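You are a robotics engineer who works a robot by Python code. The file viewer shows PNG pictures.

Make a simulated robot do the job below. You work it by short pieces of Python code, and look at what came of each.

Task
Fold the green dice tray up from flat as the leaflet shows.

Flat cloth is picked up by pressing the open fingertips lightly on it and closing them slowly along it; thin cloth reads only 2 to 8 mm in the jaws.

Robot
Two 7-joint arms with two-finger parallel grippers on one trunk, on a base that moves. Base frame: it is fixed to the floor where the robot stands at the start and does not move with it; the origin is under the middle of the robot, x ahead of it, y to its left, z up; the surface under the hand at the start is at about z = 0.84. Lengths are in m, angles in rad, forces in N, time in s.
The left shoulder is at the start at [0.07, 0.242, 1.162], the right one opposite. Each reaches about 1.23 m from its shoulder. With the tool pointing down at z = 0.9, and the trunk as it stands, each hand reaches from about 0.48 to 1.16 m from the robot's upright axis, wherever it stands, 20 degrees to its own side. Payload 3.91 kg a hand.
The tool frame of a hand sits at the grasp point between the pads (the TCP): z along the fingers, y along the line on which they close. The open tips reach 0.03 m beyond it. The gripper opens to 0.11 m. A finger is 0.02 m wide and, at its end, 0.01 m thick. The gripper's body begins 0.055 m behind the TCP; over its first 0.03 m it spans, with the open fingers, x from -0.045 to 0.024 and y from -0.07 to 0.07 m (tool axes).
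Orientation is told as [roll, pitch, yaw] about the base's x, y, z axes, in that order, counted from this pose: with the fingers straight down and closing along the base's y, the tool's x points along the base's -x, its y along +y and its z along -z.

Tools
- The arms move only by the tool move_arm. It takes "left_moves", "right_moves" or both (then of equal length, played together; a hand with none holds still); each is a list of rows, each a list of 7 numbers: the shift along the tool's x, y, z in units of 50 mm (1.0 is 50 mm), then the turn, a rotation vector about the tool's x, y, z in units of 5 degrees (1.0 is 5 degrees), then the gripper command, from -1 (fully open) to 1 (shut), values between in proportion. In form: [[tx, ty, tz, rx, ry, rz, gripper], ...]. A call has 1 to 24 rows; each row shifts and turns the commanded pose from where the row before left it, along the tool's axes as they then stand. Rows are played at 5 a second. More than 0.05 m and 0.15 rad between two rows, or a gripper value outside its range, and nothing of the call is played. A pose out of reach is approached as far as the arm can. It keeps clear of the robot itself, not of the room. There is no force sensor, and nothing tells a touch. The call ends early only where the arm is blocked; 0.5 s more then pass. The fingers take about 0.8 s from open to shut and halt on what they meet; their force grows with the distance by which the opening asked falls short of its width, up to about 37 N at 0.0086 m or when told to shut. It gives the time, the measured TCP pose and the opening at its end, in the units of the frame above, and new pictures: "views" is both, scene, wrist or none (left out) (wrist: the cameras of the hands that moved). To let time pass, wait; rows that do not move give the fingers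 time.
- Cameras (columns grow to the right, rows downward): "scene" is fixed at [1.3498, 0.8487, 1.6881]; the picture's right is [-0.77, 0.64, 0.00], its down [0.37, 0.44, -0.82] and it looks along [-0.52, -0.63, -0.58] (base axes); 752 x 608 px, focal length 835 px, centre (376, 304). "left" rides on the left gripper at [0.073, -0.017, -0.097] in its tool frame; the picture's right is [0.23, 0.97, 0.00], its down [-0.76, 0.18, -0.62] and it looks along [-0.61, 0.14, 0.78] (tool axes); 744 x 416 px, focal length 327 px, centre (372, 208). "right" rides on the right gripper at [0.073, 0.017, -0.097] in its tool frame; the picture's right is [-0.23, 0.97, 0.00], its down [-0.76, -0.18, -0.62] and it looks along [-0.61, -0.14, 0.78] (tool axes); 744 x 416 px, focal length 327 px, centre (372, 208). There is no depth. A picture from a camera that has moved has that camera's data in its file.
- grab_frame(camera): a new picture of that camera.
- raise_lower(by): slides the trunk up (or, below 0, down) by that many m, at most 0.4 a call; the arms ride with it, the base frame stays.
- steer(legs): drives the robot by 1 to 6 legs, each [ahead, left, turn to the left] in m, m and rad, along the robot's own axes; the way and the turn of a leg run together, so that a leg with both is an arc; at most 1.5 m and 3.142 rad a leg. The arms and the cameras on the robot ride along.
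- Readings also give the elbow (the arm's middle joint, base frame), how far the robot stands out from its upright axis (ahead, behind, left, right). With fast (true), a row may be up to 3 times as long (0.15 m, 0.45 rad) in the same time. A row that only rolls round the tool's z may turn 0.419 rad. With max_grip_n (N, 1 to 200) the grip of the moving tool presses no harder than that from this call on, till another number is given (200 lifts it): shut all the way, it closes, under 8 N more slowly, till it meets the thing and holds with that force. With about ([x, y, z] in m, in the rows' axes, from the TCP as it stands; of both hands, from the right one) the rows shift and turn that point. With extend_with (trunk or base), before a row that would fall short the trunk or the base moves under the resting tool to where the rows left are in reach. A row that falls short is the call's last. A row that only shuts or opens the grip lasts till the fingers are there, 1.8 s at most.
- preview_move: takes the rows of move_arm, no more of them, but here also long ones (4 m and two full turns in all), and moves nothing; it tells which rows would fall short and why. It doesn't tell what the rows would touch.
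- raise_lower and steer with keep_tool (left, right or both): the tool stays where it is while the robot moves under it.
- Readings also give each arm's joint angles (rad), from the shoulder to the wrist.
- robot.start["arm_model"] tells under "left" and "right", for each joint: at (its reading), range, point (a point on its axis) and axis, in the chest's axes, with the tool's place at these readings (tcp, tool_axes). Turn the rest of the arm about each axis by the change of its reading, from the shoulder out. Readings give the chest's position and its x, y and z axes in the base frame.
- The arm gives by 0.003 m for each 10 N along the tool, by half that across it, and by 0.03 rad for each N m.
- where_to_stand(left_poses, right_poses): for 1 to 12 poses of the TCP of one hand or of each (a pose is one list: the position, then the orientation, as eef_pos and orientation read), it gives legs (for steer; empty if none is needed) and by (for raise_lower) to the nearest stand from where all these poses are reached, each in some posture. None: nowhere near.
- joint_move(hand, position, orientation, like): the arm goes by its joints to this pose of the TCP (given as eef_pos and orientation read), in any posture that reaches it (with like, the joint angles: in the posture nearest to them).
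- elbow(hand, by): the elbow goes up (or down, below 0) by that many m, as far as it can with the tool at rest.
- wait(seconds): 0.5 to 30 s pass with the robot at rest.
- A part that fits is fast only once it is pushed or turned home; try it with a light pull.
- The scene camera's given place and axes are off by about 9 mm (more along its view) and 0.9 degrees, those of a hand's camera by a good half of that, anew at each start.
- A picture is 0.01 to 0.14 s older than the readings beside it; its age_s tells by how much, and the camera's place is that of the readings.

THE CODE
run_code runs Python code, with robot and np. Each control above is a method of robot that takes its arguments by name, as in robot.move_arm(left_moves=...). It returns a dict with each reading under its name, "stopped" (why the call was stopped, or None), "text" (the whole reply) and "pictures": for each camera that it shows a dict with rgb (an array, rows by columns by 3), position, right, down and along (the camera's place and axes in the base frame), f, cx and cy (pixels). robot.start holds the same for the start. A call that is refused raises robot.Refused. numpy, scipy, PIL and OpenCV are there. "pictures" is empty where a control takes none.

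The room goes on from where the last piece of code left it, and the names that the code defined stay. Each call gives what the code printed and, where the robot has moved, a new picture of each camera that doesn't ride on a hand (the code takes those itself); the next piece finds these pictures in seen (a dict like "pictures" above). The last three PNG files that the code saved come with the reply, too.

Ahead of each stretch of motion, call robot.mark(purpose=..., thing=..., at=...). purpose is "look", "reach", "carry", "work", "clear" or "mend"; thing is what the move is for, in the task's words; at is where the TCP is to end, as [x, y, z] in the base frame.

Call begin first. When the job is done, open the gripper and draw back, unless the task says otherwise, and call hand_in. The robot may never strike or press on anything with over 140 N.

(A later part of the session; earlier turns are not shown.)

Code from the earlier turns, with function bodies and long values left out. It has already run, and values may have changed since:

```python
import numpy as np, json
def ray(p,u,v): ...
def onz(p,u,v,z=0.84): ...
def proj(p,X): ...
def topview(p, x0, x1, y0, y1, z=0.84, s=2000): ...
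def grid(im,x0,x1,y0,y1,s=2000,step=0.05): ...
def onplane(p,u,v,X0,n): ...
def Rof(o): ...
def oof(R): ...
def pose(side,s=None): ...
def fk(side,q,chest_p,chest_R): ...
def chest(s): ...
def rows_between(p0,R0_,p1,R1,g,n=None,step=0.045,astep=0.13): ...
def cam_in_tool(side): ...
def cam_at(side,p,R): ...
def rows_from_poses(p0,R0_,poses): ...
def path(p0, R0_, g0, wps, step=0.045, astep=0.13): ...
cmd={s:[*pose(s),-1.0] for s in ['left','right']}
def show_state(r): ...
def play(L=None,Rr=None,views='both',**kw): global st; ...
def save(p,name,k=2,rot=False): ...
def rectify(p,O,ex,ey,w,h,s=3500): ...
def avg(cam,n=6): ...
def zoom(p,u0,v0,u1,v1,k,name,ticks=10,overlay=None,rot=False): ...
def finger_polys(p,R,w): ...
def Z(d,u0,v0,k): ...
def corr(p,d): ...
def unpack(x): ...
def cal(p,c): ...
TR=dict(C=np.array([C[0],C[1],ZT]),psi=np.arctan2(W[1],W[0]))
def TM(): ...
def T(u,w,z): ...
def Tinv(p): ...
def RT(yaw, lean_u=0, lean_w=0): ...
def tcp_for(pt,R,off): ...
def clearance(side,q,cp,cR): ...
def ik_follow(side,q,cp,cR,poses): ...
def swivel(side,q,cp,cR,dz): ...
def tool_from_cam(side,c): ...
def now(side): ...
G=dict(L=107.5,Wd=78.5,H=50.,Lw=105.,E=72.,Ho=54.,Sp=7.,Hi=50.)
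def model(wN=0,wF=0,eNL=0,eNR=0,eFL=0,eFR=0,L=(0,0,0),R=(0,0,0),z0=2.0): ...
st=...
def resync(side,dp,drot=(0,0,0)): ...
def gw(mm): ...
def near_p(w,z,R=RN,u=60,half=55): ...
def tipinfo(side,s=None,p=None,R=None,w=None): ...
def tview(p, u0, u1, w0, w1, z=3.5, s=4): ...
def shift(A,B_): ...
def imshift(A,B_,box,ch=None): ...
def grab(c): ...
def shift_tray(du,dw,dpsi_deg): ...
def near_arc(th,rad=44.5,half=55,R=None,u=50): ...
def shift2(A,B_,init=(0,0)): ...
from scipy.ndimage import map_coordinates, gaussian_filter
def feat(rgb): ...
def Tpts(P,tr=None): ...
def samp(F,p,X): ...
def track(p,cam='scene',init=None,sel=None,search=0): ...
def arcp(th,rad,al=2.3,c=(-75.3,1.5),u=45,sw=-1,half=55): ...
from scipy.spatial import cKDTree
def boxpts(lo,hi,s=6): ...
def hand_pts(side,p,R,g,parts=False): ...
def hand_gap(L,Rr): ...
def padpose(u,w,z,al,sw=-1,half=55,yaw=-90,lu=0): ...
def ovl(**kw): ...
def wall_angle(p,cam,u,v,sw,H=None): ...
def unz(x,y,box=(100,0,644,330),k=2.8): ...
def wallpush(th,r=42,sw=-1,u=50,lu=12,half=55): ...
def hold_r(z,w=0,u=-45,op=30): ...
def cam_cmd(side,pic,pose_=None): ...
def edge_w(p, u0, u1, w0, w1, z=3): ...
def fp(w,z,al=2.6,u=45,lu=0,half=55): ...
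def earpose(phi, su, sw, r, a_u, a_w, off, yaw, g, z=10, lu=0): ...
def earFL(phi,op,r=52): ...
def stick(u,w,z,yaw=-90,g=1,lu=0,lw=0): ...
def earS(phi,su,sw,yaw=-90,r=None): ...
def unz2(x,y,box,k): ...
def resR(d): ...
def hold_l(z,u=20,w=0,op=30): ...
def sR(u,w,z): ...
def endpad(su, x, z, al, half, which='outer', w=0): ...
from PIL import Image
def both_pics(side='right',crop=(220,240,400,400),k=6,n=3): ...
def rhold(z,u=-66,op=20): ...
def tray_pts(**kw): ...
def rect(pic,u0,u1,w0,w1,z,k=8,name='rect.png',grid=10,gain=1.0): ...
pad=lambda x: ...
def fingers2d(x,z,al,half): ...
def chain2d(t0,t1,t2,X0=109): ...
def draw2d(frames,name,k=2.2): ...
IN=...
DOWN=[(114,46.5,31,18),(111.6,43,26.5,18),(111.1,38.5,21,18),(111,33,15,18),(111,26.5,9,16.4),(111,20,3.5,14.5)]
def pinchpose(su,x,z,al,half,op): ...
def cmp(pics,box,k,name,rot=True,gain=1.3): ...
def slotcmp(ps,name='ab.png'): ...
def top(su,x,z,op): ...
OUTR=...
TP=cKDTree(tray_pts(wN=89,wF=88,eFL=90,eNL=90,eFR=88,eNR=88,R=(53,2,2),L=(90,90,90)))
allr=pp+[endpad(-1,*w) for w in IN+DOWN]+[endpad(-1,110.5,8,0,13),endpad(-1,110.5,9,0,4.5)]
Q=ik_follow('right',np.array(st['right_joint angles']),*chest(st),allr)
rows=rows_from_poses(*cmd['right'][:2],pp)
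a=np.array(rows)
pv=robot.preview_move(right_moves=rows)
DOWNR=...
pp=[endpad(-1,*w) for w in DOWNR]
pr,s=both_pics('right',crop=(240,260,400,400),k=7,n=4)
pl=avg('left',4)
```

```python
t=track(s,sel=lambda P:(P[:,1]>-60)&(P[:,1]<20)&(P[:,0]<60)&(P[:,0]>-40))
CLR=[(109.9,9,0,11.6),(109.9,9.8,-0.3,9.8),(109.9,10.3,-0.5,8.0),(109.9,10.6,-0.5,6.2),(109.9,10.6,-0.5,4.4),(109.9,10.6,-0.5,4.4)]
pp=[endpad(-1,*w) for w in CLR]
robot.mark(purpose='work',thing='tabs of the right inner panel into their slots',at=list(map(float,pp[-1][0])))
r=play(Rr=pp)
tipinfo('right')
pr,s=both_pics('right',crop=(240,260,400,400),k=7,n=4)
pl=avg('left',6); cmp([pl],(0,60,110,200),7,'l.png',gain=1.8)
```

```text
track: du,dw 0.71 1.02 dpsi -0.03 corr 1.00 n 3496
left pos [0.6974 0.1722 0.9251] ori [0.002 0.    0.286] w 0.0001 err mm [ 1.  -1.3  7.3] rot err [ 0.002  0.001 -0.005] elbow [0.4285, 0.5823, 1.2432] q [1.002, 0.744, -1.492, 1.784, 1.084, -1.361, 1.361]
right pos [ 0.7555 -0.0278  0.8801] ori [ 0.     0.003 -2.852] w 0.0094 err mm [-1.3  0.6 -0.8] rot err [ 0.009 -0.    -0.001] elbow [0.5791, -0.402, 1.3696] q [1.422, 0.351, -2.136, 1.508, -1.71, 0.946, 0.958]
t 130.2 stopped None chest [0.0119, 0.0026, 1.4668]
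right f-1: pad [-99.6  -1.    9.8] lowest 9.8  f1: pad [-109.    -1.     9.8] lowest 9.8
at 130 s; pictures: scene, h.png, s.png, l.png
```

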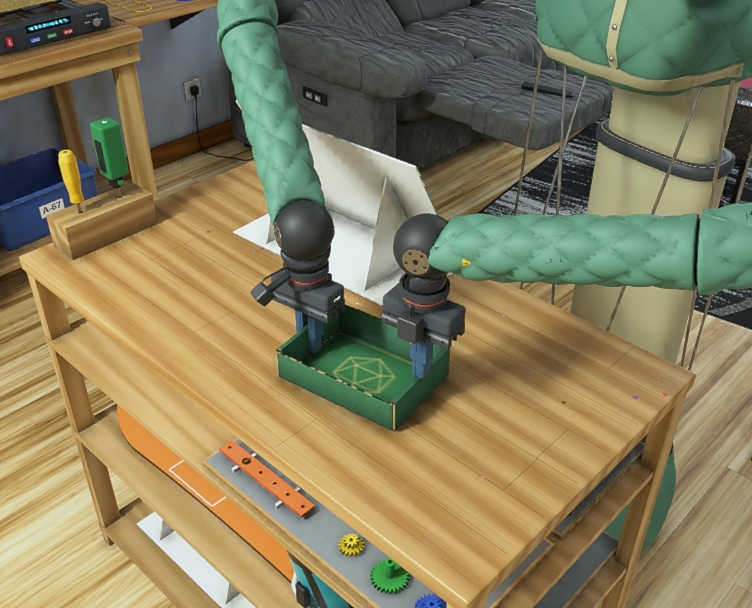

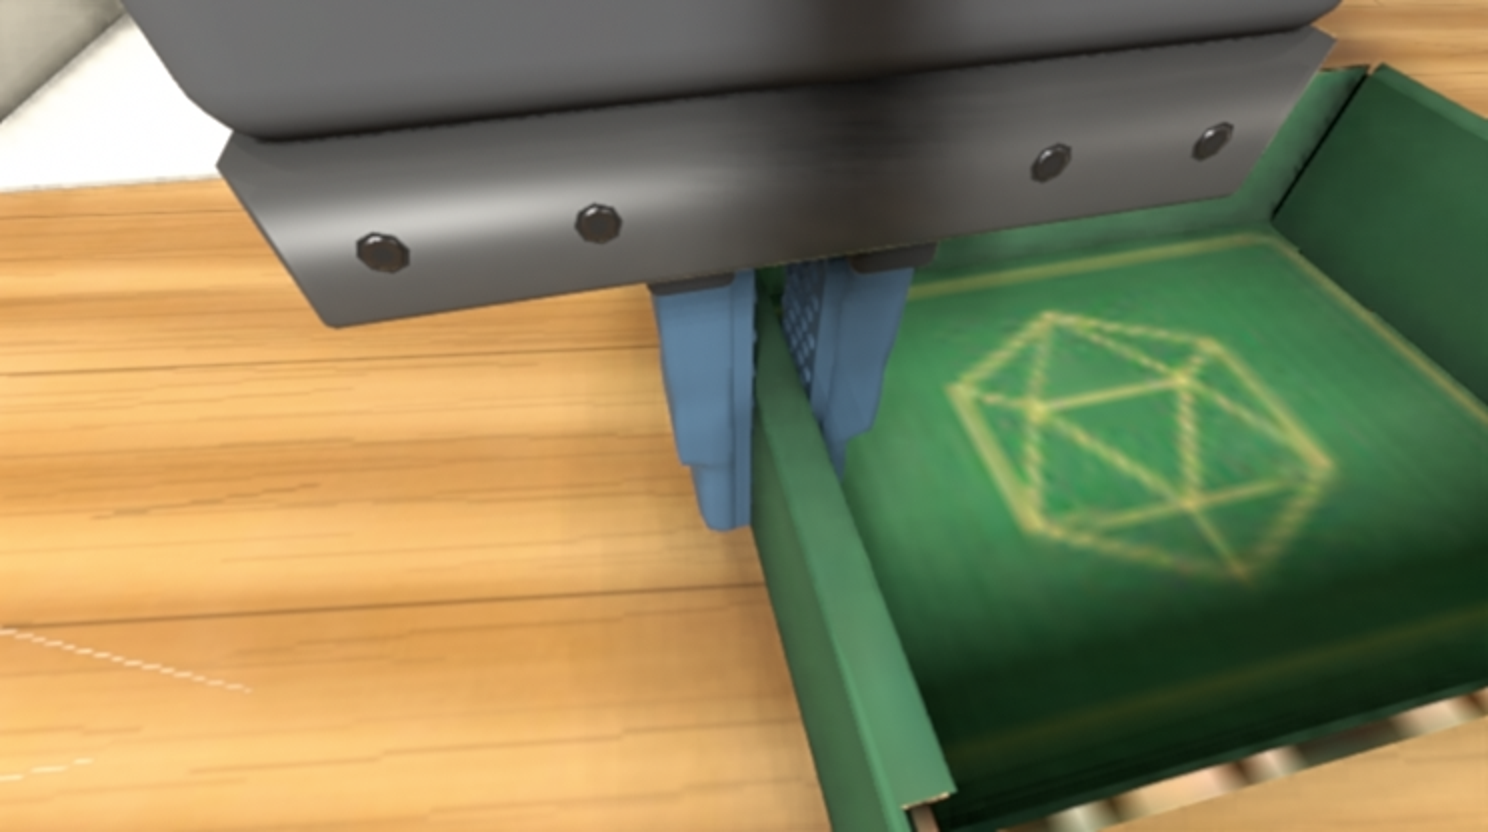

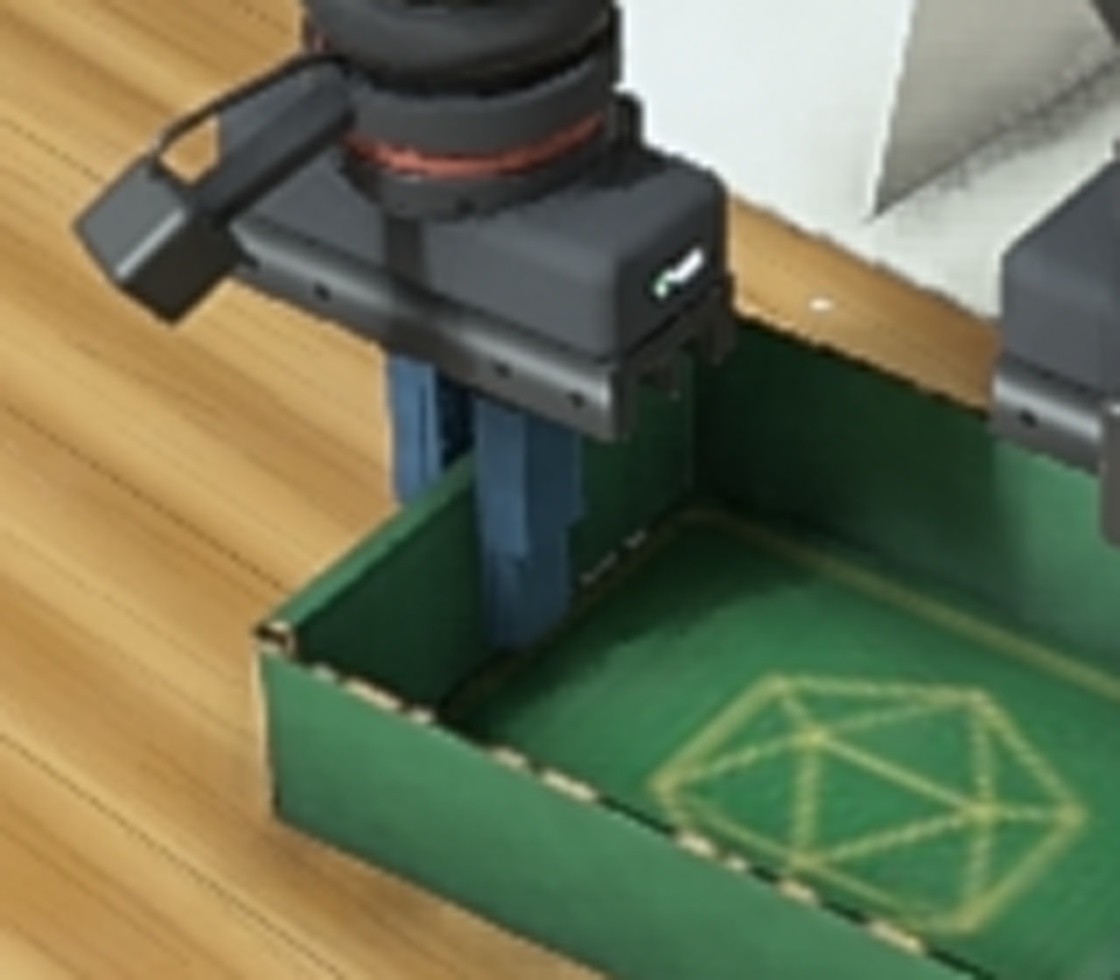

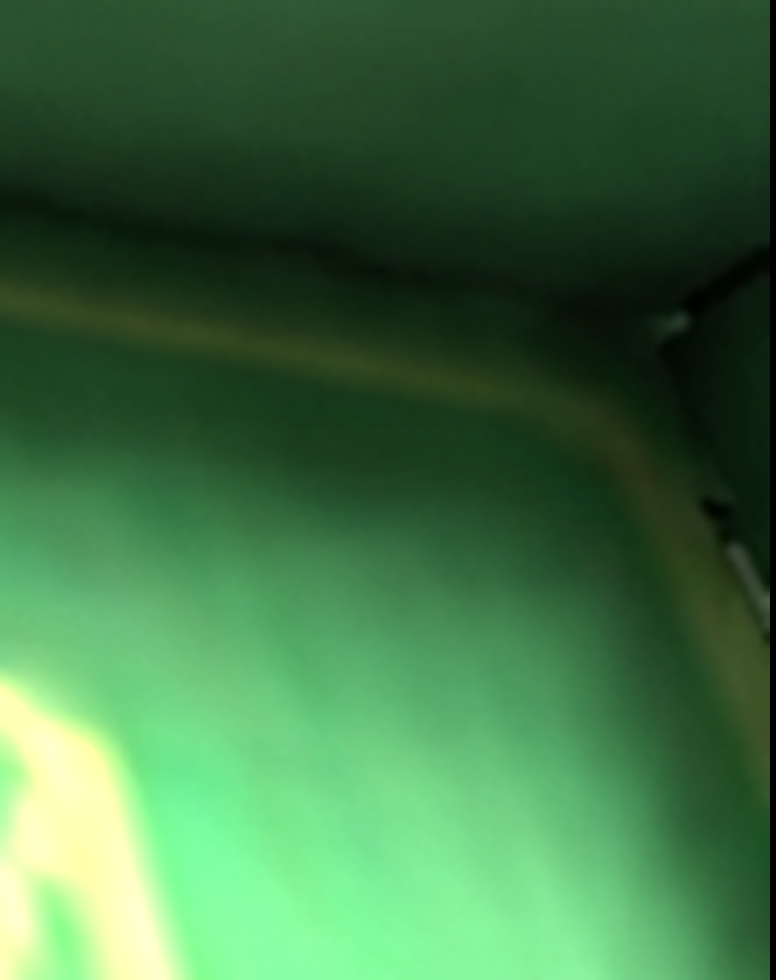

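```python
sR1,plR1=s,pl
pp=[pinchpose(-1,109.9,7.5,-0.7,4.5,8.8),pinchpose(-1,109.9,4.5,-1,4.5,8.8),pinchpose(-1,109.9,4,-1,4.5,12),pinchpose(-1,109.9,4.5,-1,4.5,12),pinchpose(-1,109.7,5,-0.5,4.5,15.5),pinchpose(-1,109.7,6,0,4.5,19)]
robot.mark(purpose='work',thing='tabs of the right inner panel into their slots',at=list(map(float,pp[-1][0])))
r=play(Rr=pp)
tipinfo('right')
pr,s=both_pics('right',crop=(240,260,400,400),k=7,n=6)
pl=avg('left',8); cmp([plR1,pl],(0,80,50,150),12,'l.png',gain=2.5)
```

```text
left pos [0.6975 0.1721 0.9251] ori [0.002 0.    0.286] w 0.0001 err mm [ 1.1 -1.4  7.3] rot err [ 0.002  0.001 -0.005] elbow [0.4285, 0.5823, 1.2432] q [1.002, 0.744, -1.492, 1.784, 1.084, -1.361, 1.363]
right pos [ 0.756  -0.028   0.8769] ori [ 0.001  0.005 -2.856] w 0.019 err mm [-0.8  0.4  0.6] rot err [ 0.    -0.005 -0.005] elbow [0.579, -0.3961, 1.3671] q [1.415, 0.349, -2.136, 1.503, -1.716, 0.942, 0.96]
t 132.8 stopped None chest [0.012, 0.0023, 1.4668]
right f-1: pad [-95.1  -0.5   6.6] lowest 6.5  f1: pad [-114.1   -0.6    6.6] lowest 6.6
at 133 s; pictures: scene, h.png, s.png, l.png
```

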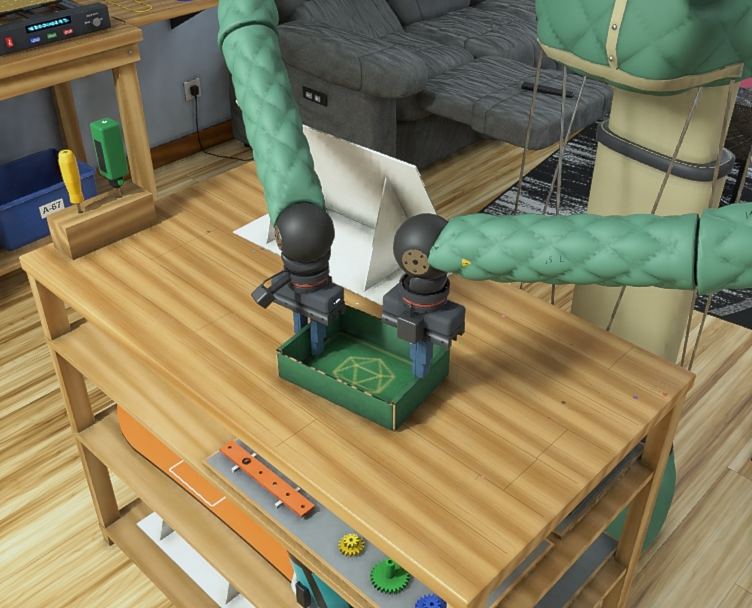

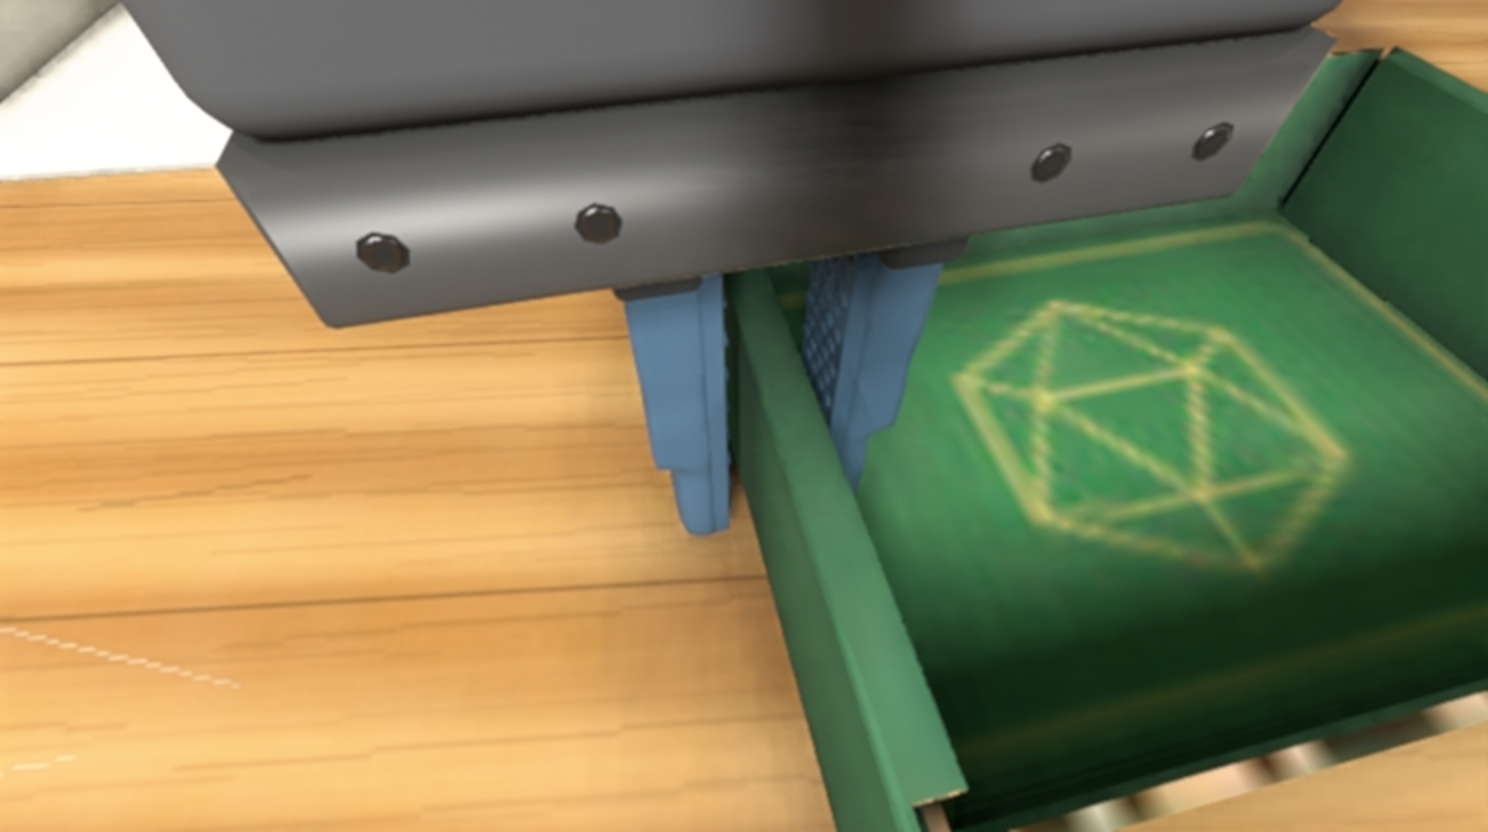

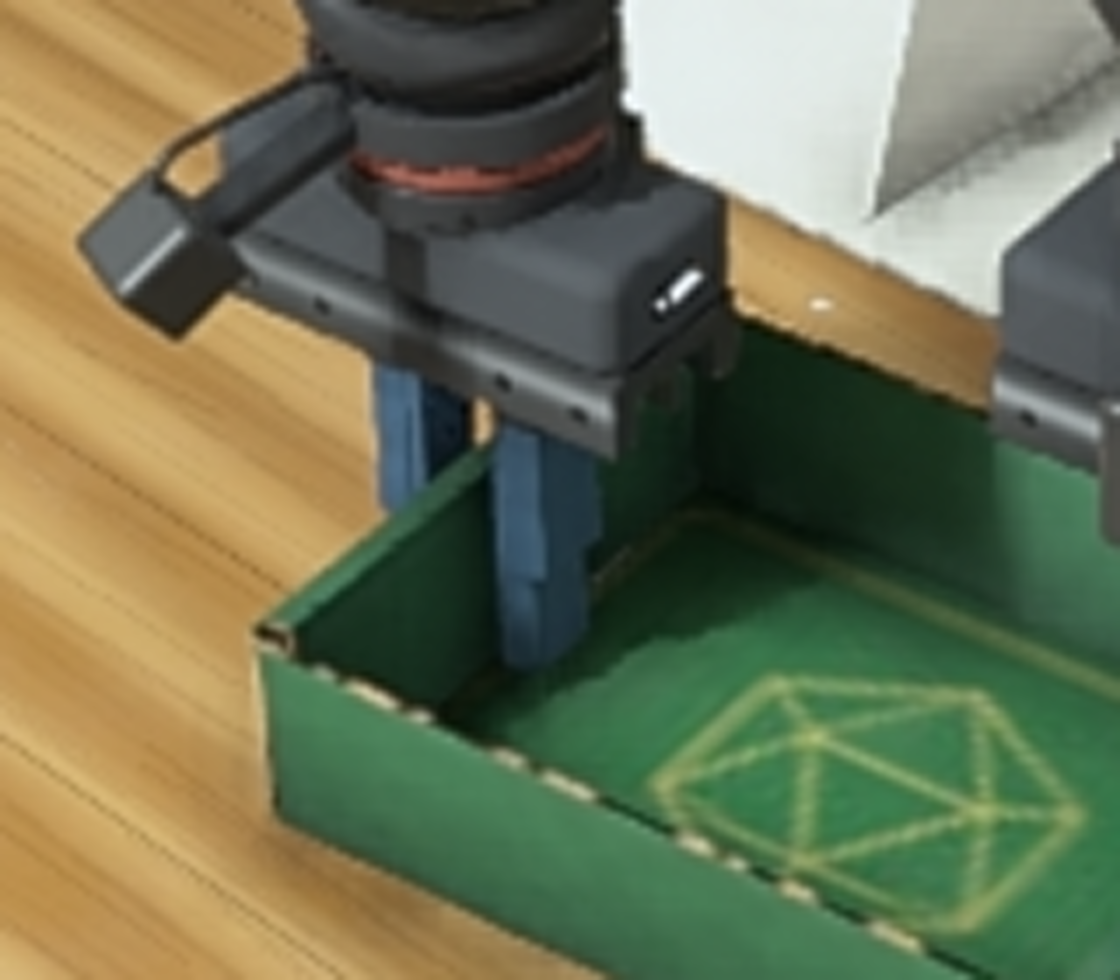

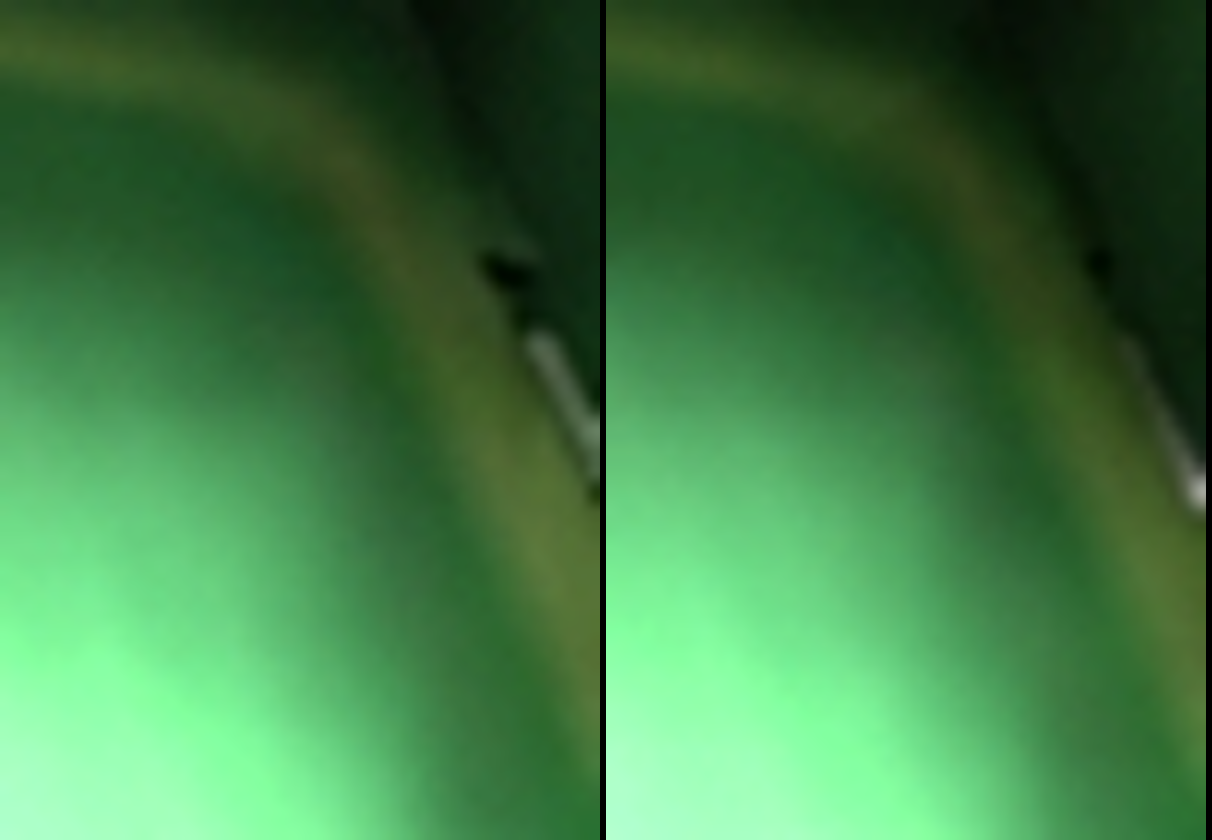

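```python
sR2,plR2=s,pl
pp=[top(-1,105,26,19),top(-1,105,48,19),top(-1,104.8,64,19),top(-1,104.6,65,0),top(-1,104.6,63,0),top(-1,104.6,59,0),top(-1,104.6,54,0),top(-1,104.6,50,0),top(-1,104.6,47.5,0)]
robot.mark(purpose='work',thing='top fold of the right end wall',at=list(map(float,pp[-1][0])))
r=play(Rr=pp)
tipinfo('right')
pr,s=both_pics('right',crop=(240,260,400,400),k=7,n=6)
pl=avg('left',8); cmp([plR1,plR2,pl],(0,80,40,150),12,'l.png',gain=2.5)
```

```text
left pos [0.6974 0.1721 0.9251] ori [ 0.001 -0.003  0.286] w 0.0001 err mm [ 1.  -1.4  7.3] rot err [ 0.002 -0.003 -0.005] elbow [0.4286, 0.5801, 1.2405] q [1.002, 0.742, -1.492, 1.778, 1.082, -1.358, 1.36]
right pos [ 0.7553 -0.0279  0.926 ] ori [ 0.     0.005 -2.854] w 0.0001 err mm [-1.4 -0.1  8.2] rot err [ 0.001 -0.005 -0.003] elbow [0.5769, -0.4129, 1.3985] q [1.475, 0.375, -2.121, 1.567, -1.689, 0.983, 0.969]
t 134.8 stopped None chest [0.0097, 0.0018, 1.4677]
right f-1: pad [-104.3   -1.2   55.7] lowest 55.7  f1: pad [-104.4   -1.2   55.7] lowest 55.7
at 135 s; pictures: scene, h.png, s.png, l.png
```

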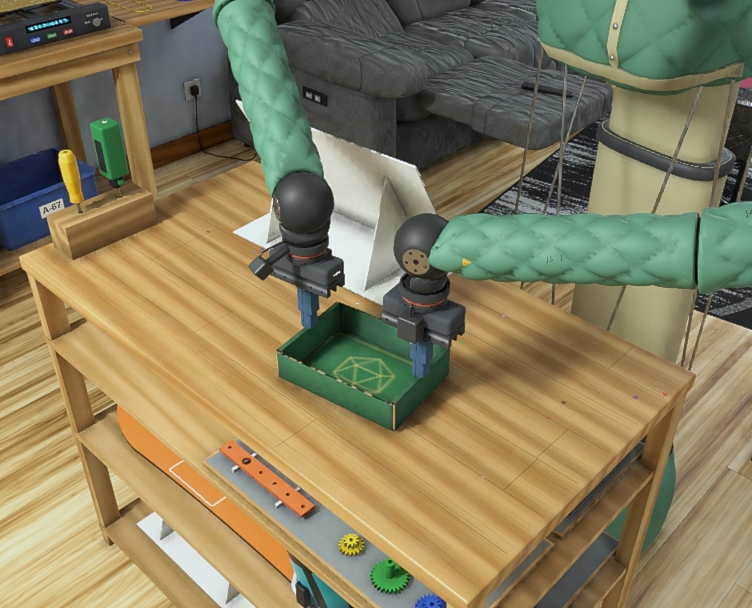

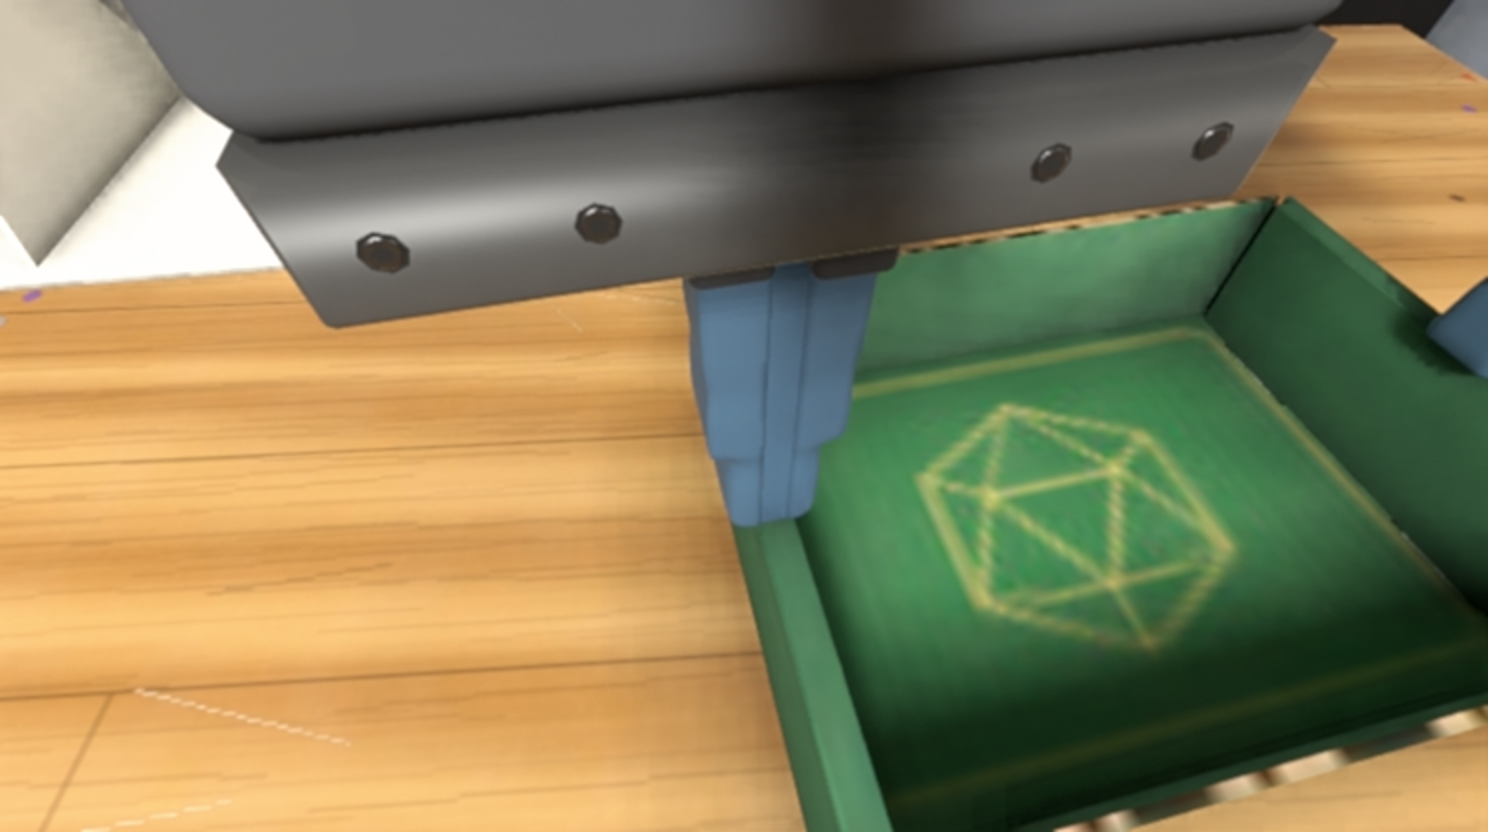

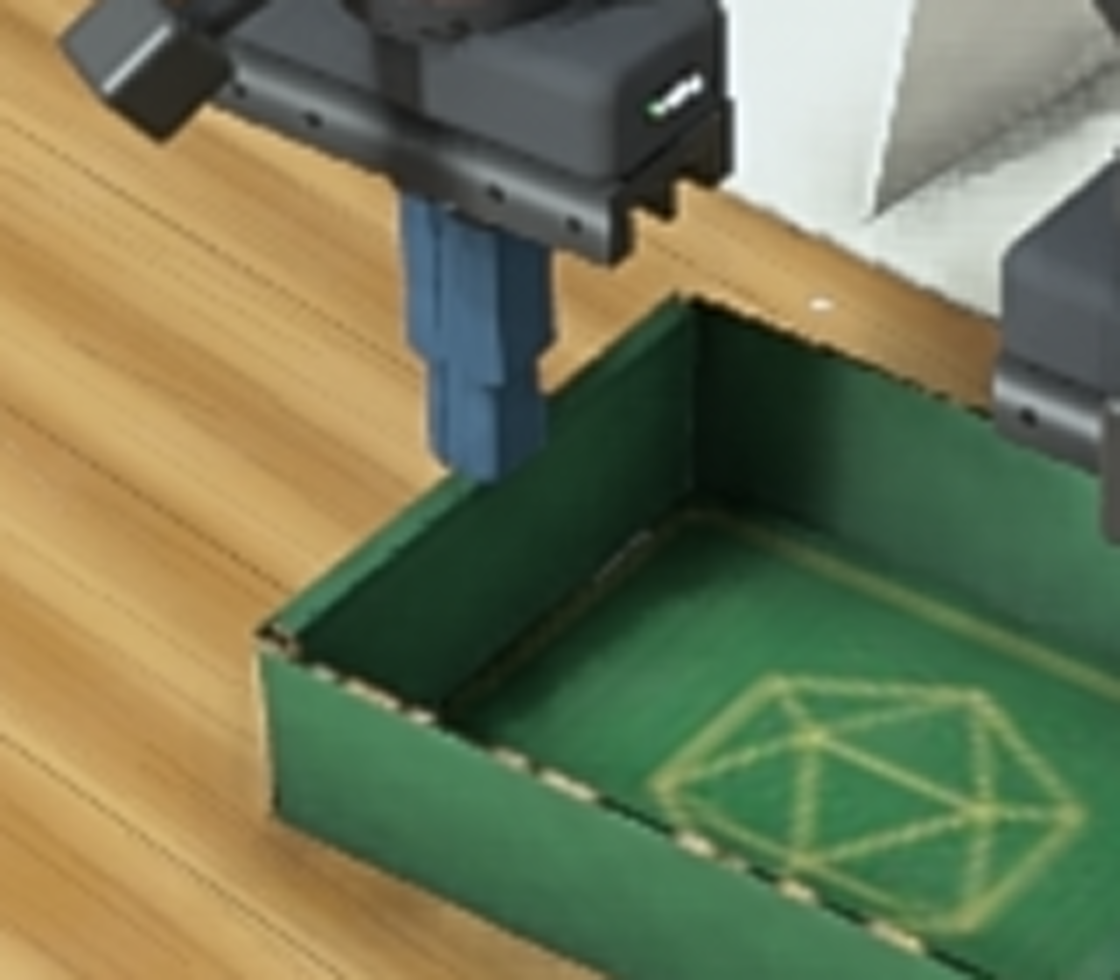

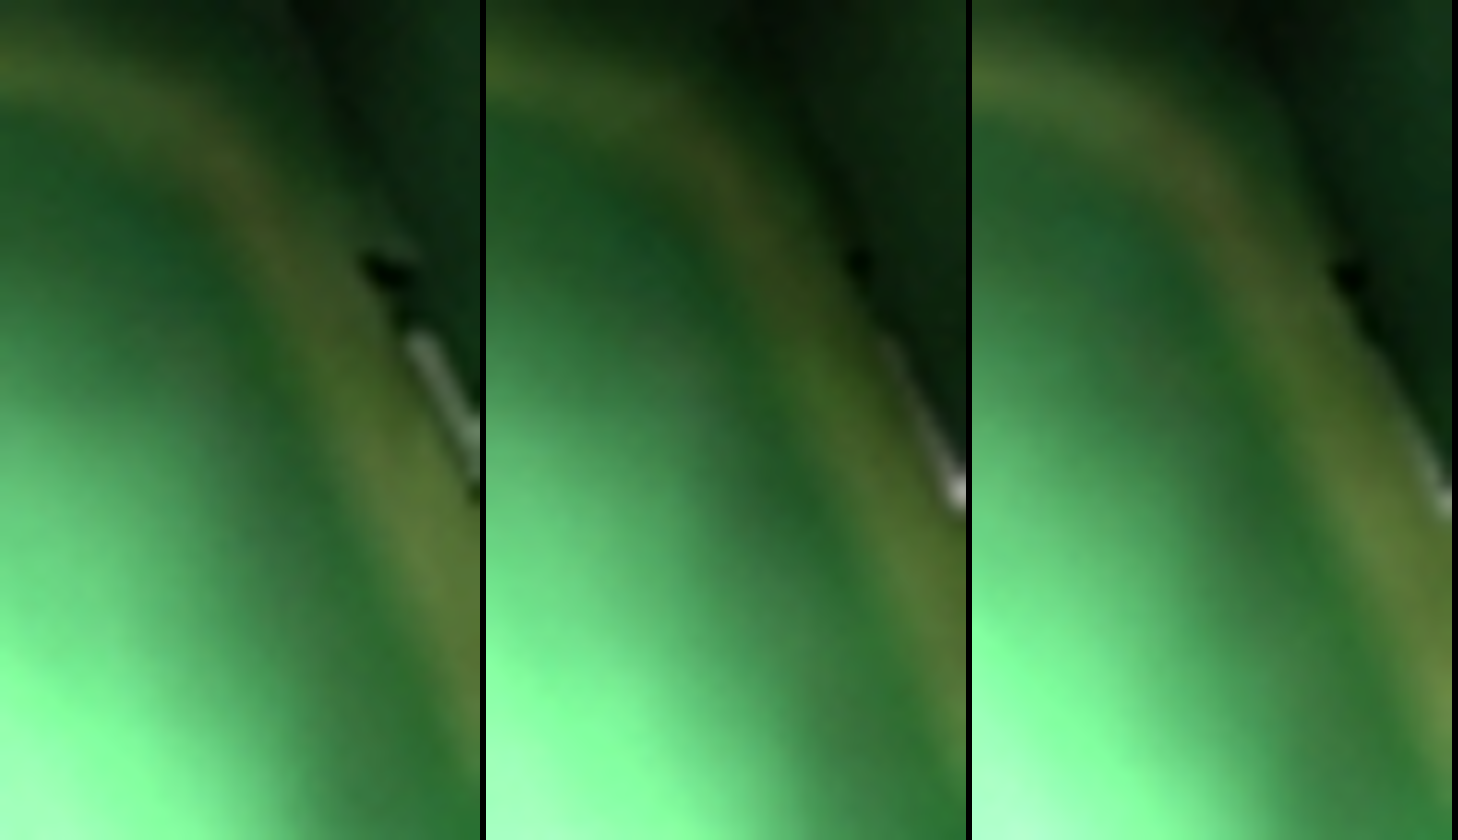

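```python
prP,plP,sP=pr,pl,s
W=[(0,52,0),(0,58,0),(0,70,0),(2,90,25),(5,112,60),(8,130,90)]
Lw=[top(1,105.5+dx,z,op) for dx,z,op in W]; Rw=[top(-1,104.6+dx,z,op) for dx,z,op in W]
print([round(hand_gap(a,b)) for a,b in zip(Lw,Rw)])
robot.mark(purpose='clear',thing='green dice tray',at=list(map(float,Rw[-1][0])))
r=play(L=Lw,Rr=Rw)
s=avg('scene',6); zoom(s,260,285,465,440,6,'s.png')
pl=avg('left',6); pr=avg('right',6)
for p,n in ((pl,'l.png'),(pr,'r.png')):
    Image.fromarray(np.ascontiguousarray(np.clip(p['rgb'][::-1,::-1]*1.35,0,255).astype(np.uint8))).resize((1488,832),Image.BICUBIC).save(n)
```

```text
[90, 90, 90, 94, 100, 104]
left pos [0.6954 0.1805 1.001 ] ori [-0.003  0.002  0.287] w 0.0903 err mm [ 1.3 -0.6  0.7] rot err [-0.003  0.001 -0.004] elbow [0.4255, 0.6021, 1.2712] q [1.054, 0.794, -1.44, 1.887, 1.145, -1.45, 1.381]
right pos [ 0.7593 -0.0364  1.0005] ori [-0.002  0.001 -2.851] w 0.0904 err mm [ 0.3 -1.   0.2] rot err [ 0.002 -0.    -0.   ] elbow [0.578, -0.4355, 1.4529] q [1.576, 0.424, -2.103, 1.663, -1.63, 1.037, 0.967]
t 136.8 stopped None chest [0.0154, 0.0016, 1.4676]
at 137 s; pictures: scene, s.png, l.png, r.png
```

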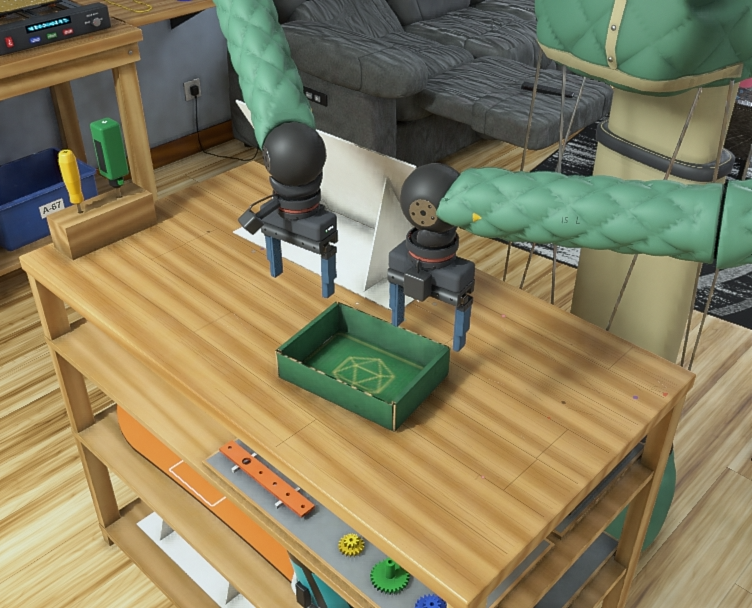

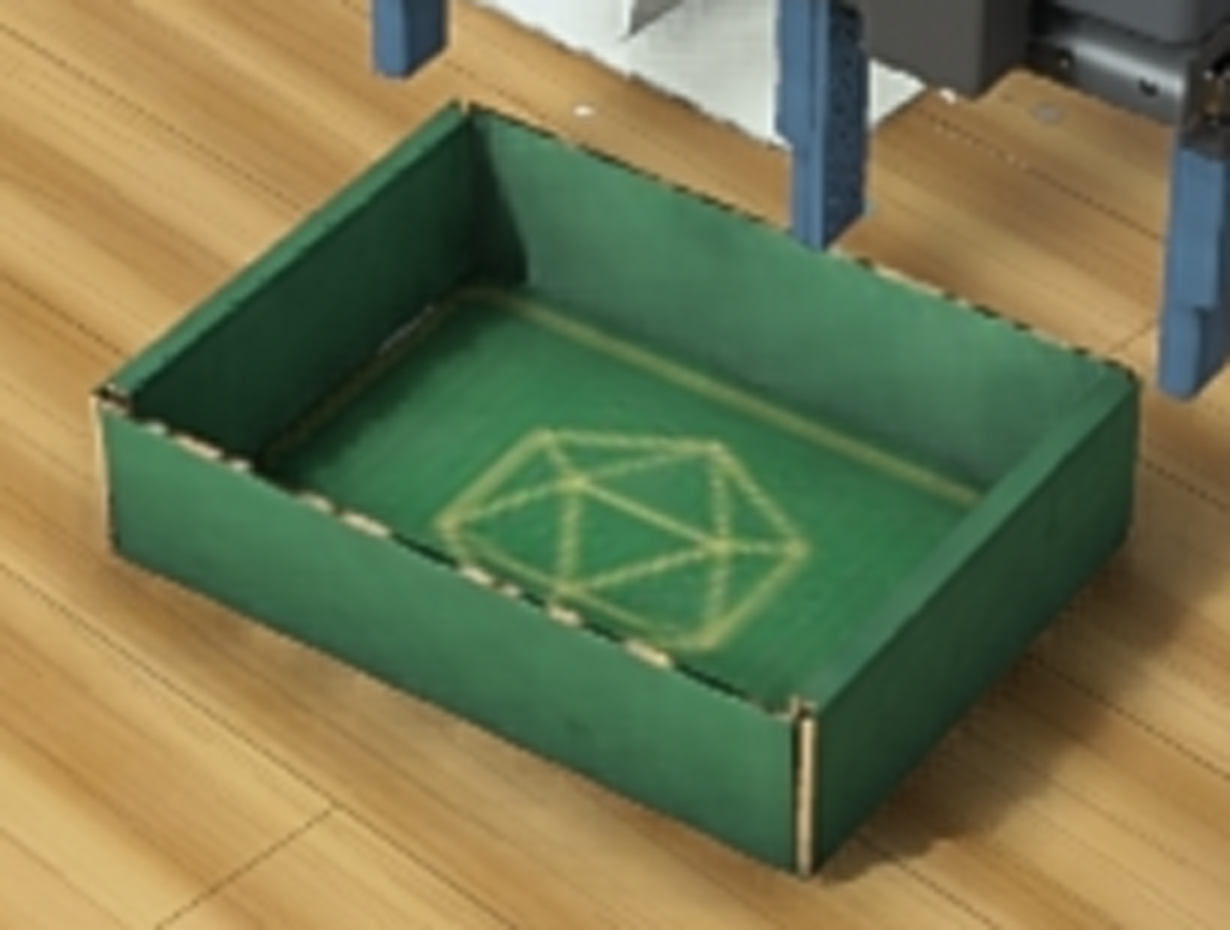

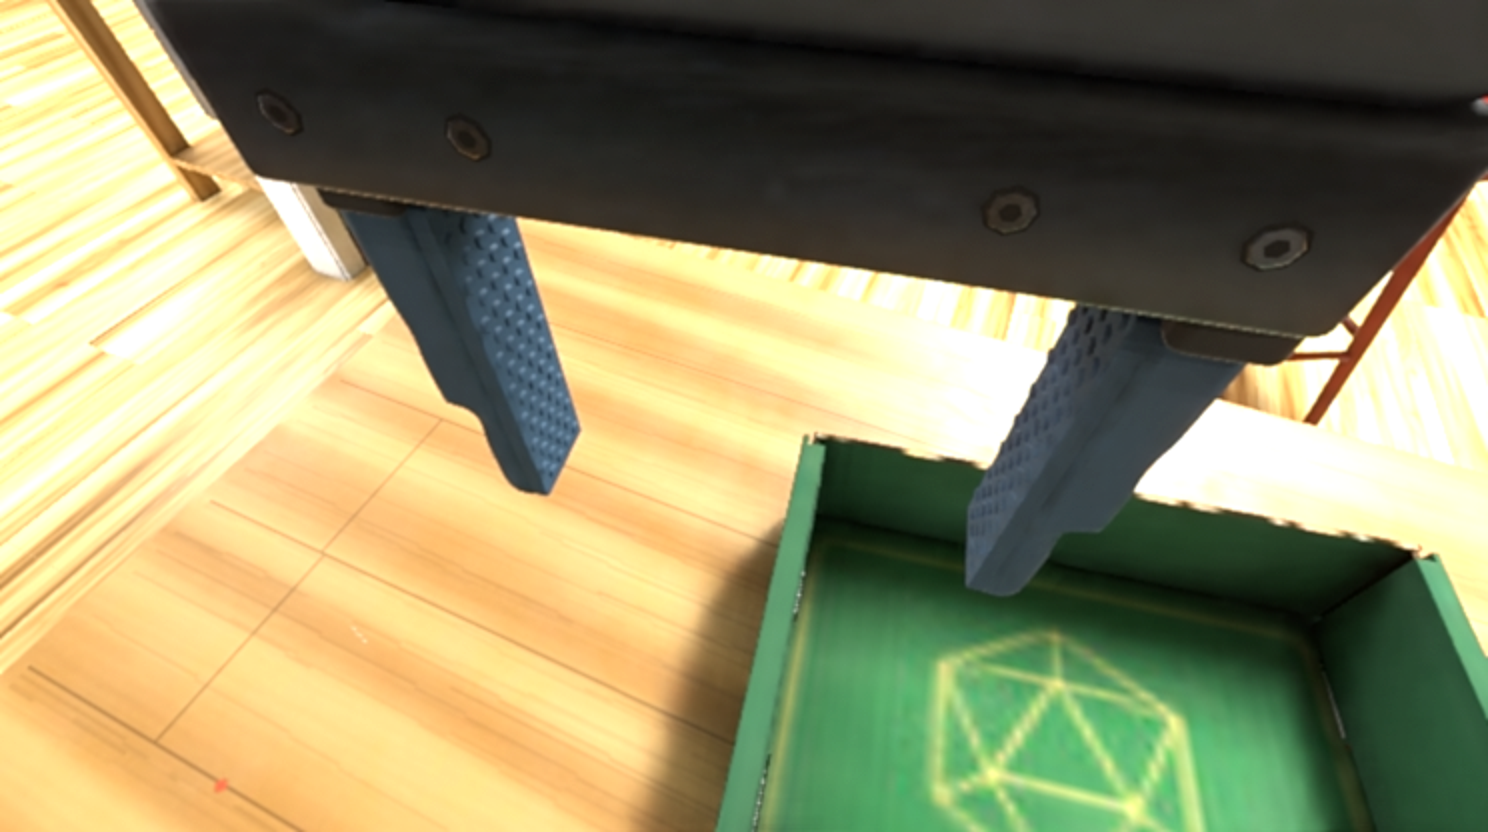

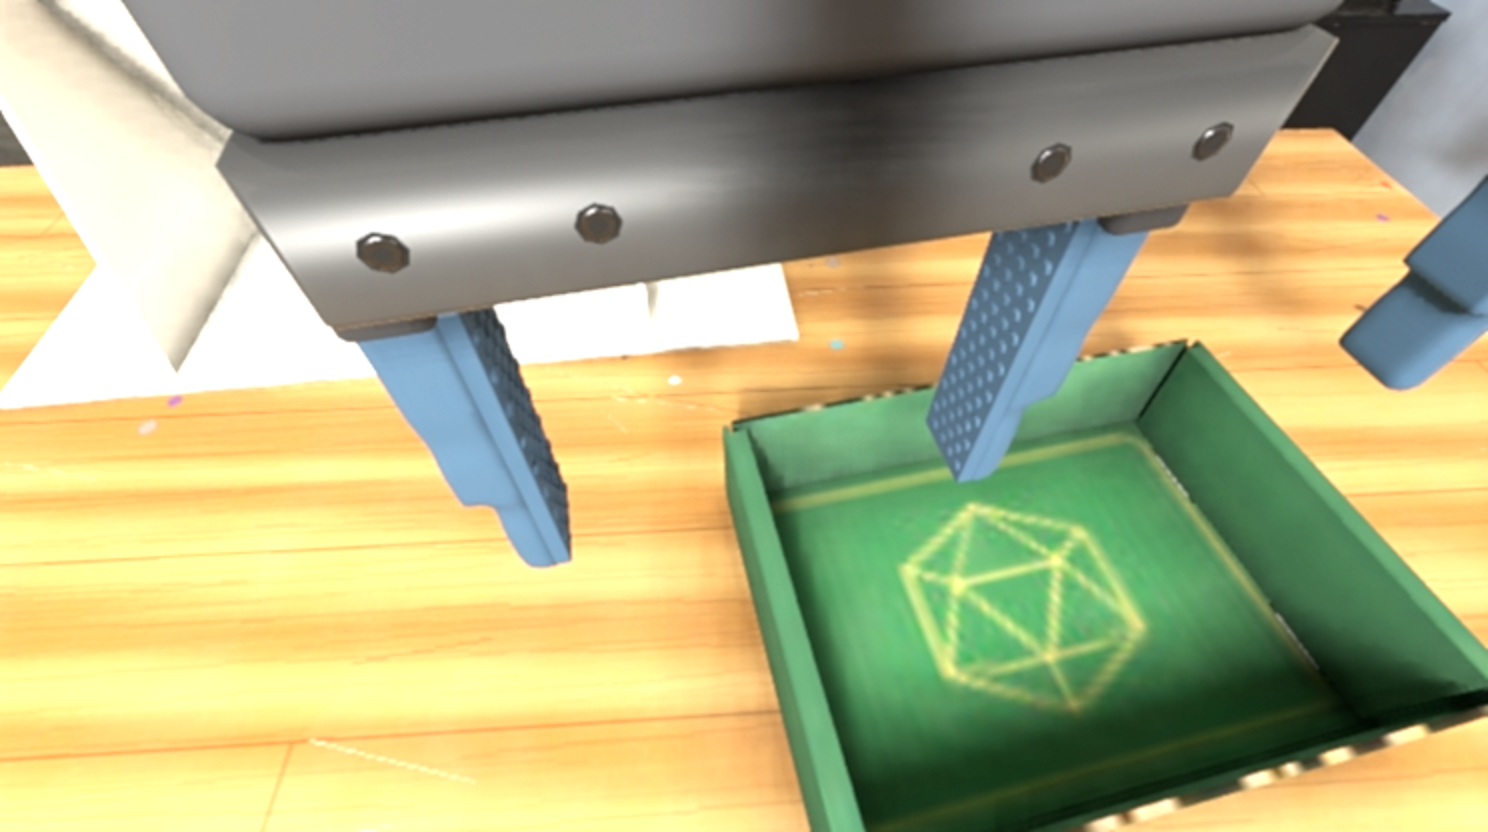

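```python
sF,plF,prF=s,pl,pr
W=[(14,165,110),(20,200,110)]
Lw=[top(1,105.5+dx,z,op) for dx,z,op in W]; Rw=[top(-1,104.6+dx,z,op) for dx,z,op in W]
pv=robot.preview_move(left_moves=rows_from_poses(*cmd['left'][:2],Lw),right_moves=rows_from_poses(*cmd['right'][:2],Rw)); print(pv['text'][:300])
assert 'every row' in pv['text']
robot.mark(purpose='clear',thing='green dice tray',at=list(map(float,Rw[-1][0])))
r=play(L=Lw,Rr=Rw)
s1=avg('scene',6)
robot.wait(seconds=3)
s=avg('scene',6)
t=track(s,sel=lambda P:(P[:,1]>-60)&(P[:,1]<20)&(P[:,0]<60)&(P[:,0]>-60)); TR.update(t)
d=np.abs(gaussian_filter((s['rgb'].astype(float)-s1['rgb'].astype(float)).mean(-1),1))[295:435,270:455]; print('max change in 3 s',d.max().round(1))
G.update(L=108.3,Ho=53,Sp=6.7,Hi=50)
zoom(cal(s,'scene'),260,285,465,440,6,'s.png',overlay=ovl(wN=90,wF=90,eFL=90,eNL=90,eFR=90,eNR=90,L=(90,90,90),R=(90,90,90),z0=1.2))
pl=avg('left',6); pr=avg('right',6)
zoom(pl,60,0,400,200,4,'l.png',rot=True); zoom(pr,50,0,400,230,4,'r.png',rot=True)
```

```text
every row is in reach
left pos [0.6913 0.1929 1.0727] ori [-0.005  0.002  0.287] w 0.11 err mm [0.7 0.3 2.4] rot err [-0.005  0.    -0.004] elbow [0.4224, 0.62, 1.305] q [1.115, 0.838, -1.396, 1.957, 1.222, -1.522, 1.386]
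right pos [ 0.7614 -0.0483  1.0708] ori [-0.002  0.001 -2.852] w 0.1099 err mm [-1.  -1.4  0.5] rot err [ 0.002 -0.    -0.001] elbow [0.5652, -0.461, 1.4894] q [1.651, 0.473, -2.065, 1.724, -1.576, 1.101, 0.948]
t 137.7 stopped None chest [0.0127, 0.0019, 1.4686]
track: du,dw 0.76 1.39 dpsi 0.13 corr 1.00 n 4240
max change in 3 s 11.0
at 141 s; pictures: scene, s.png, l.png, r.png
```

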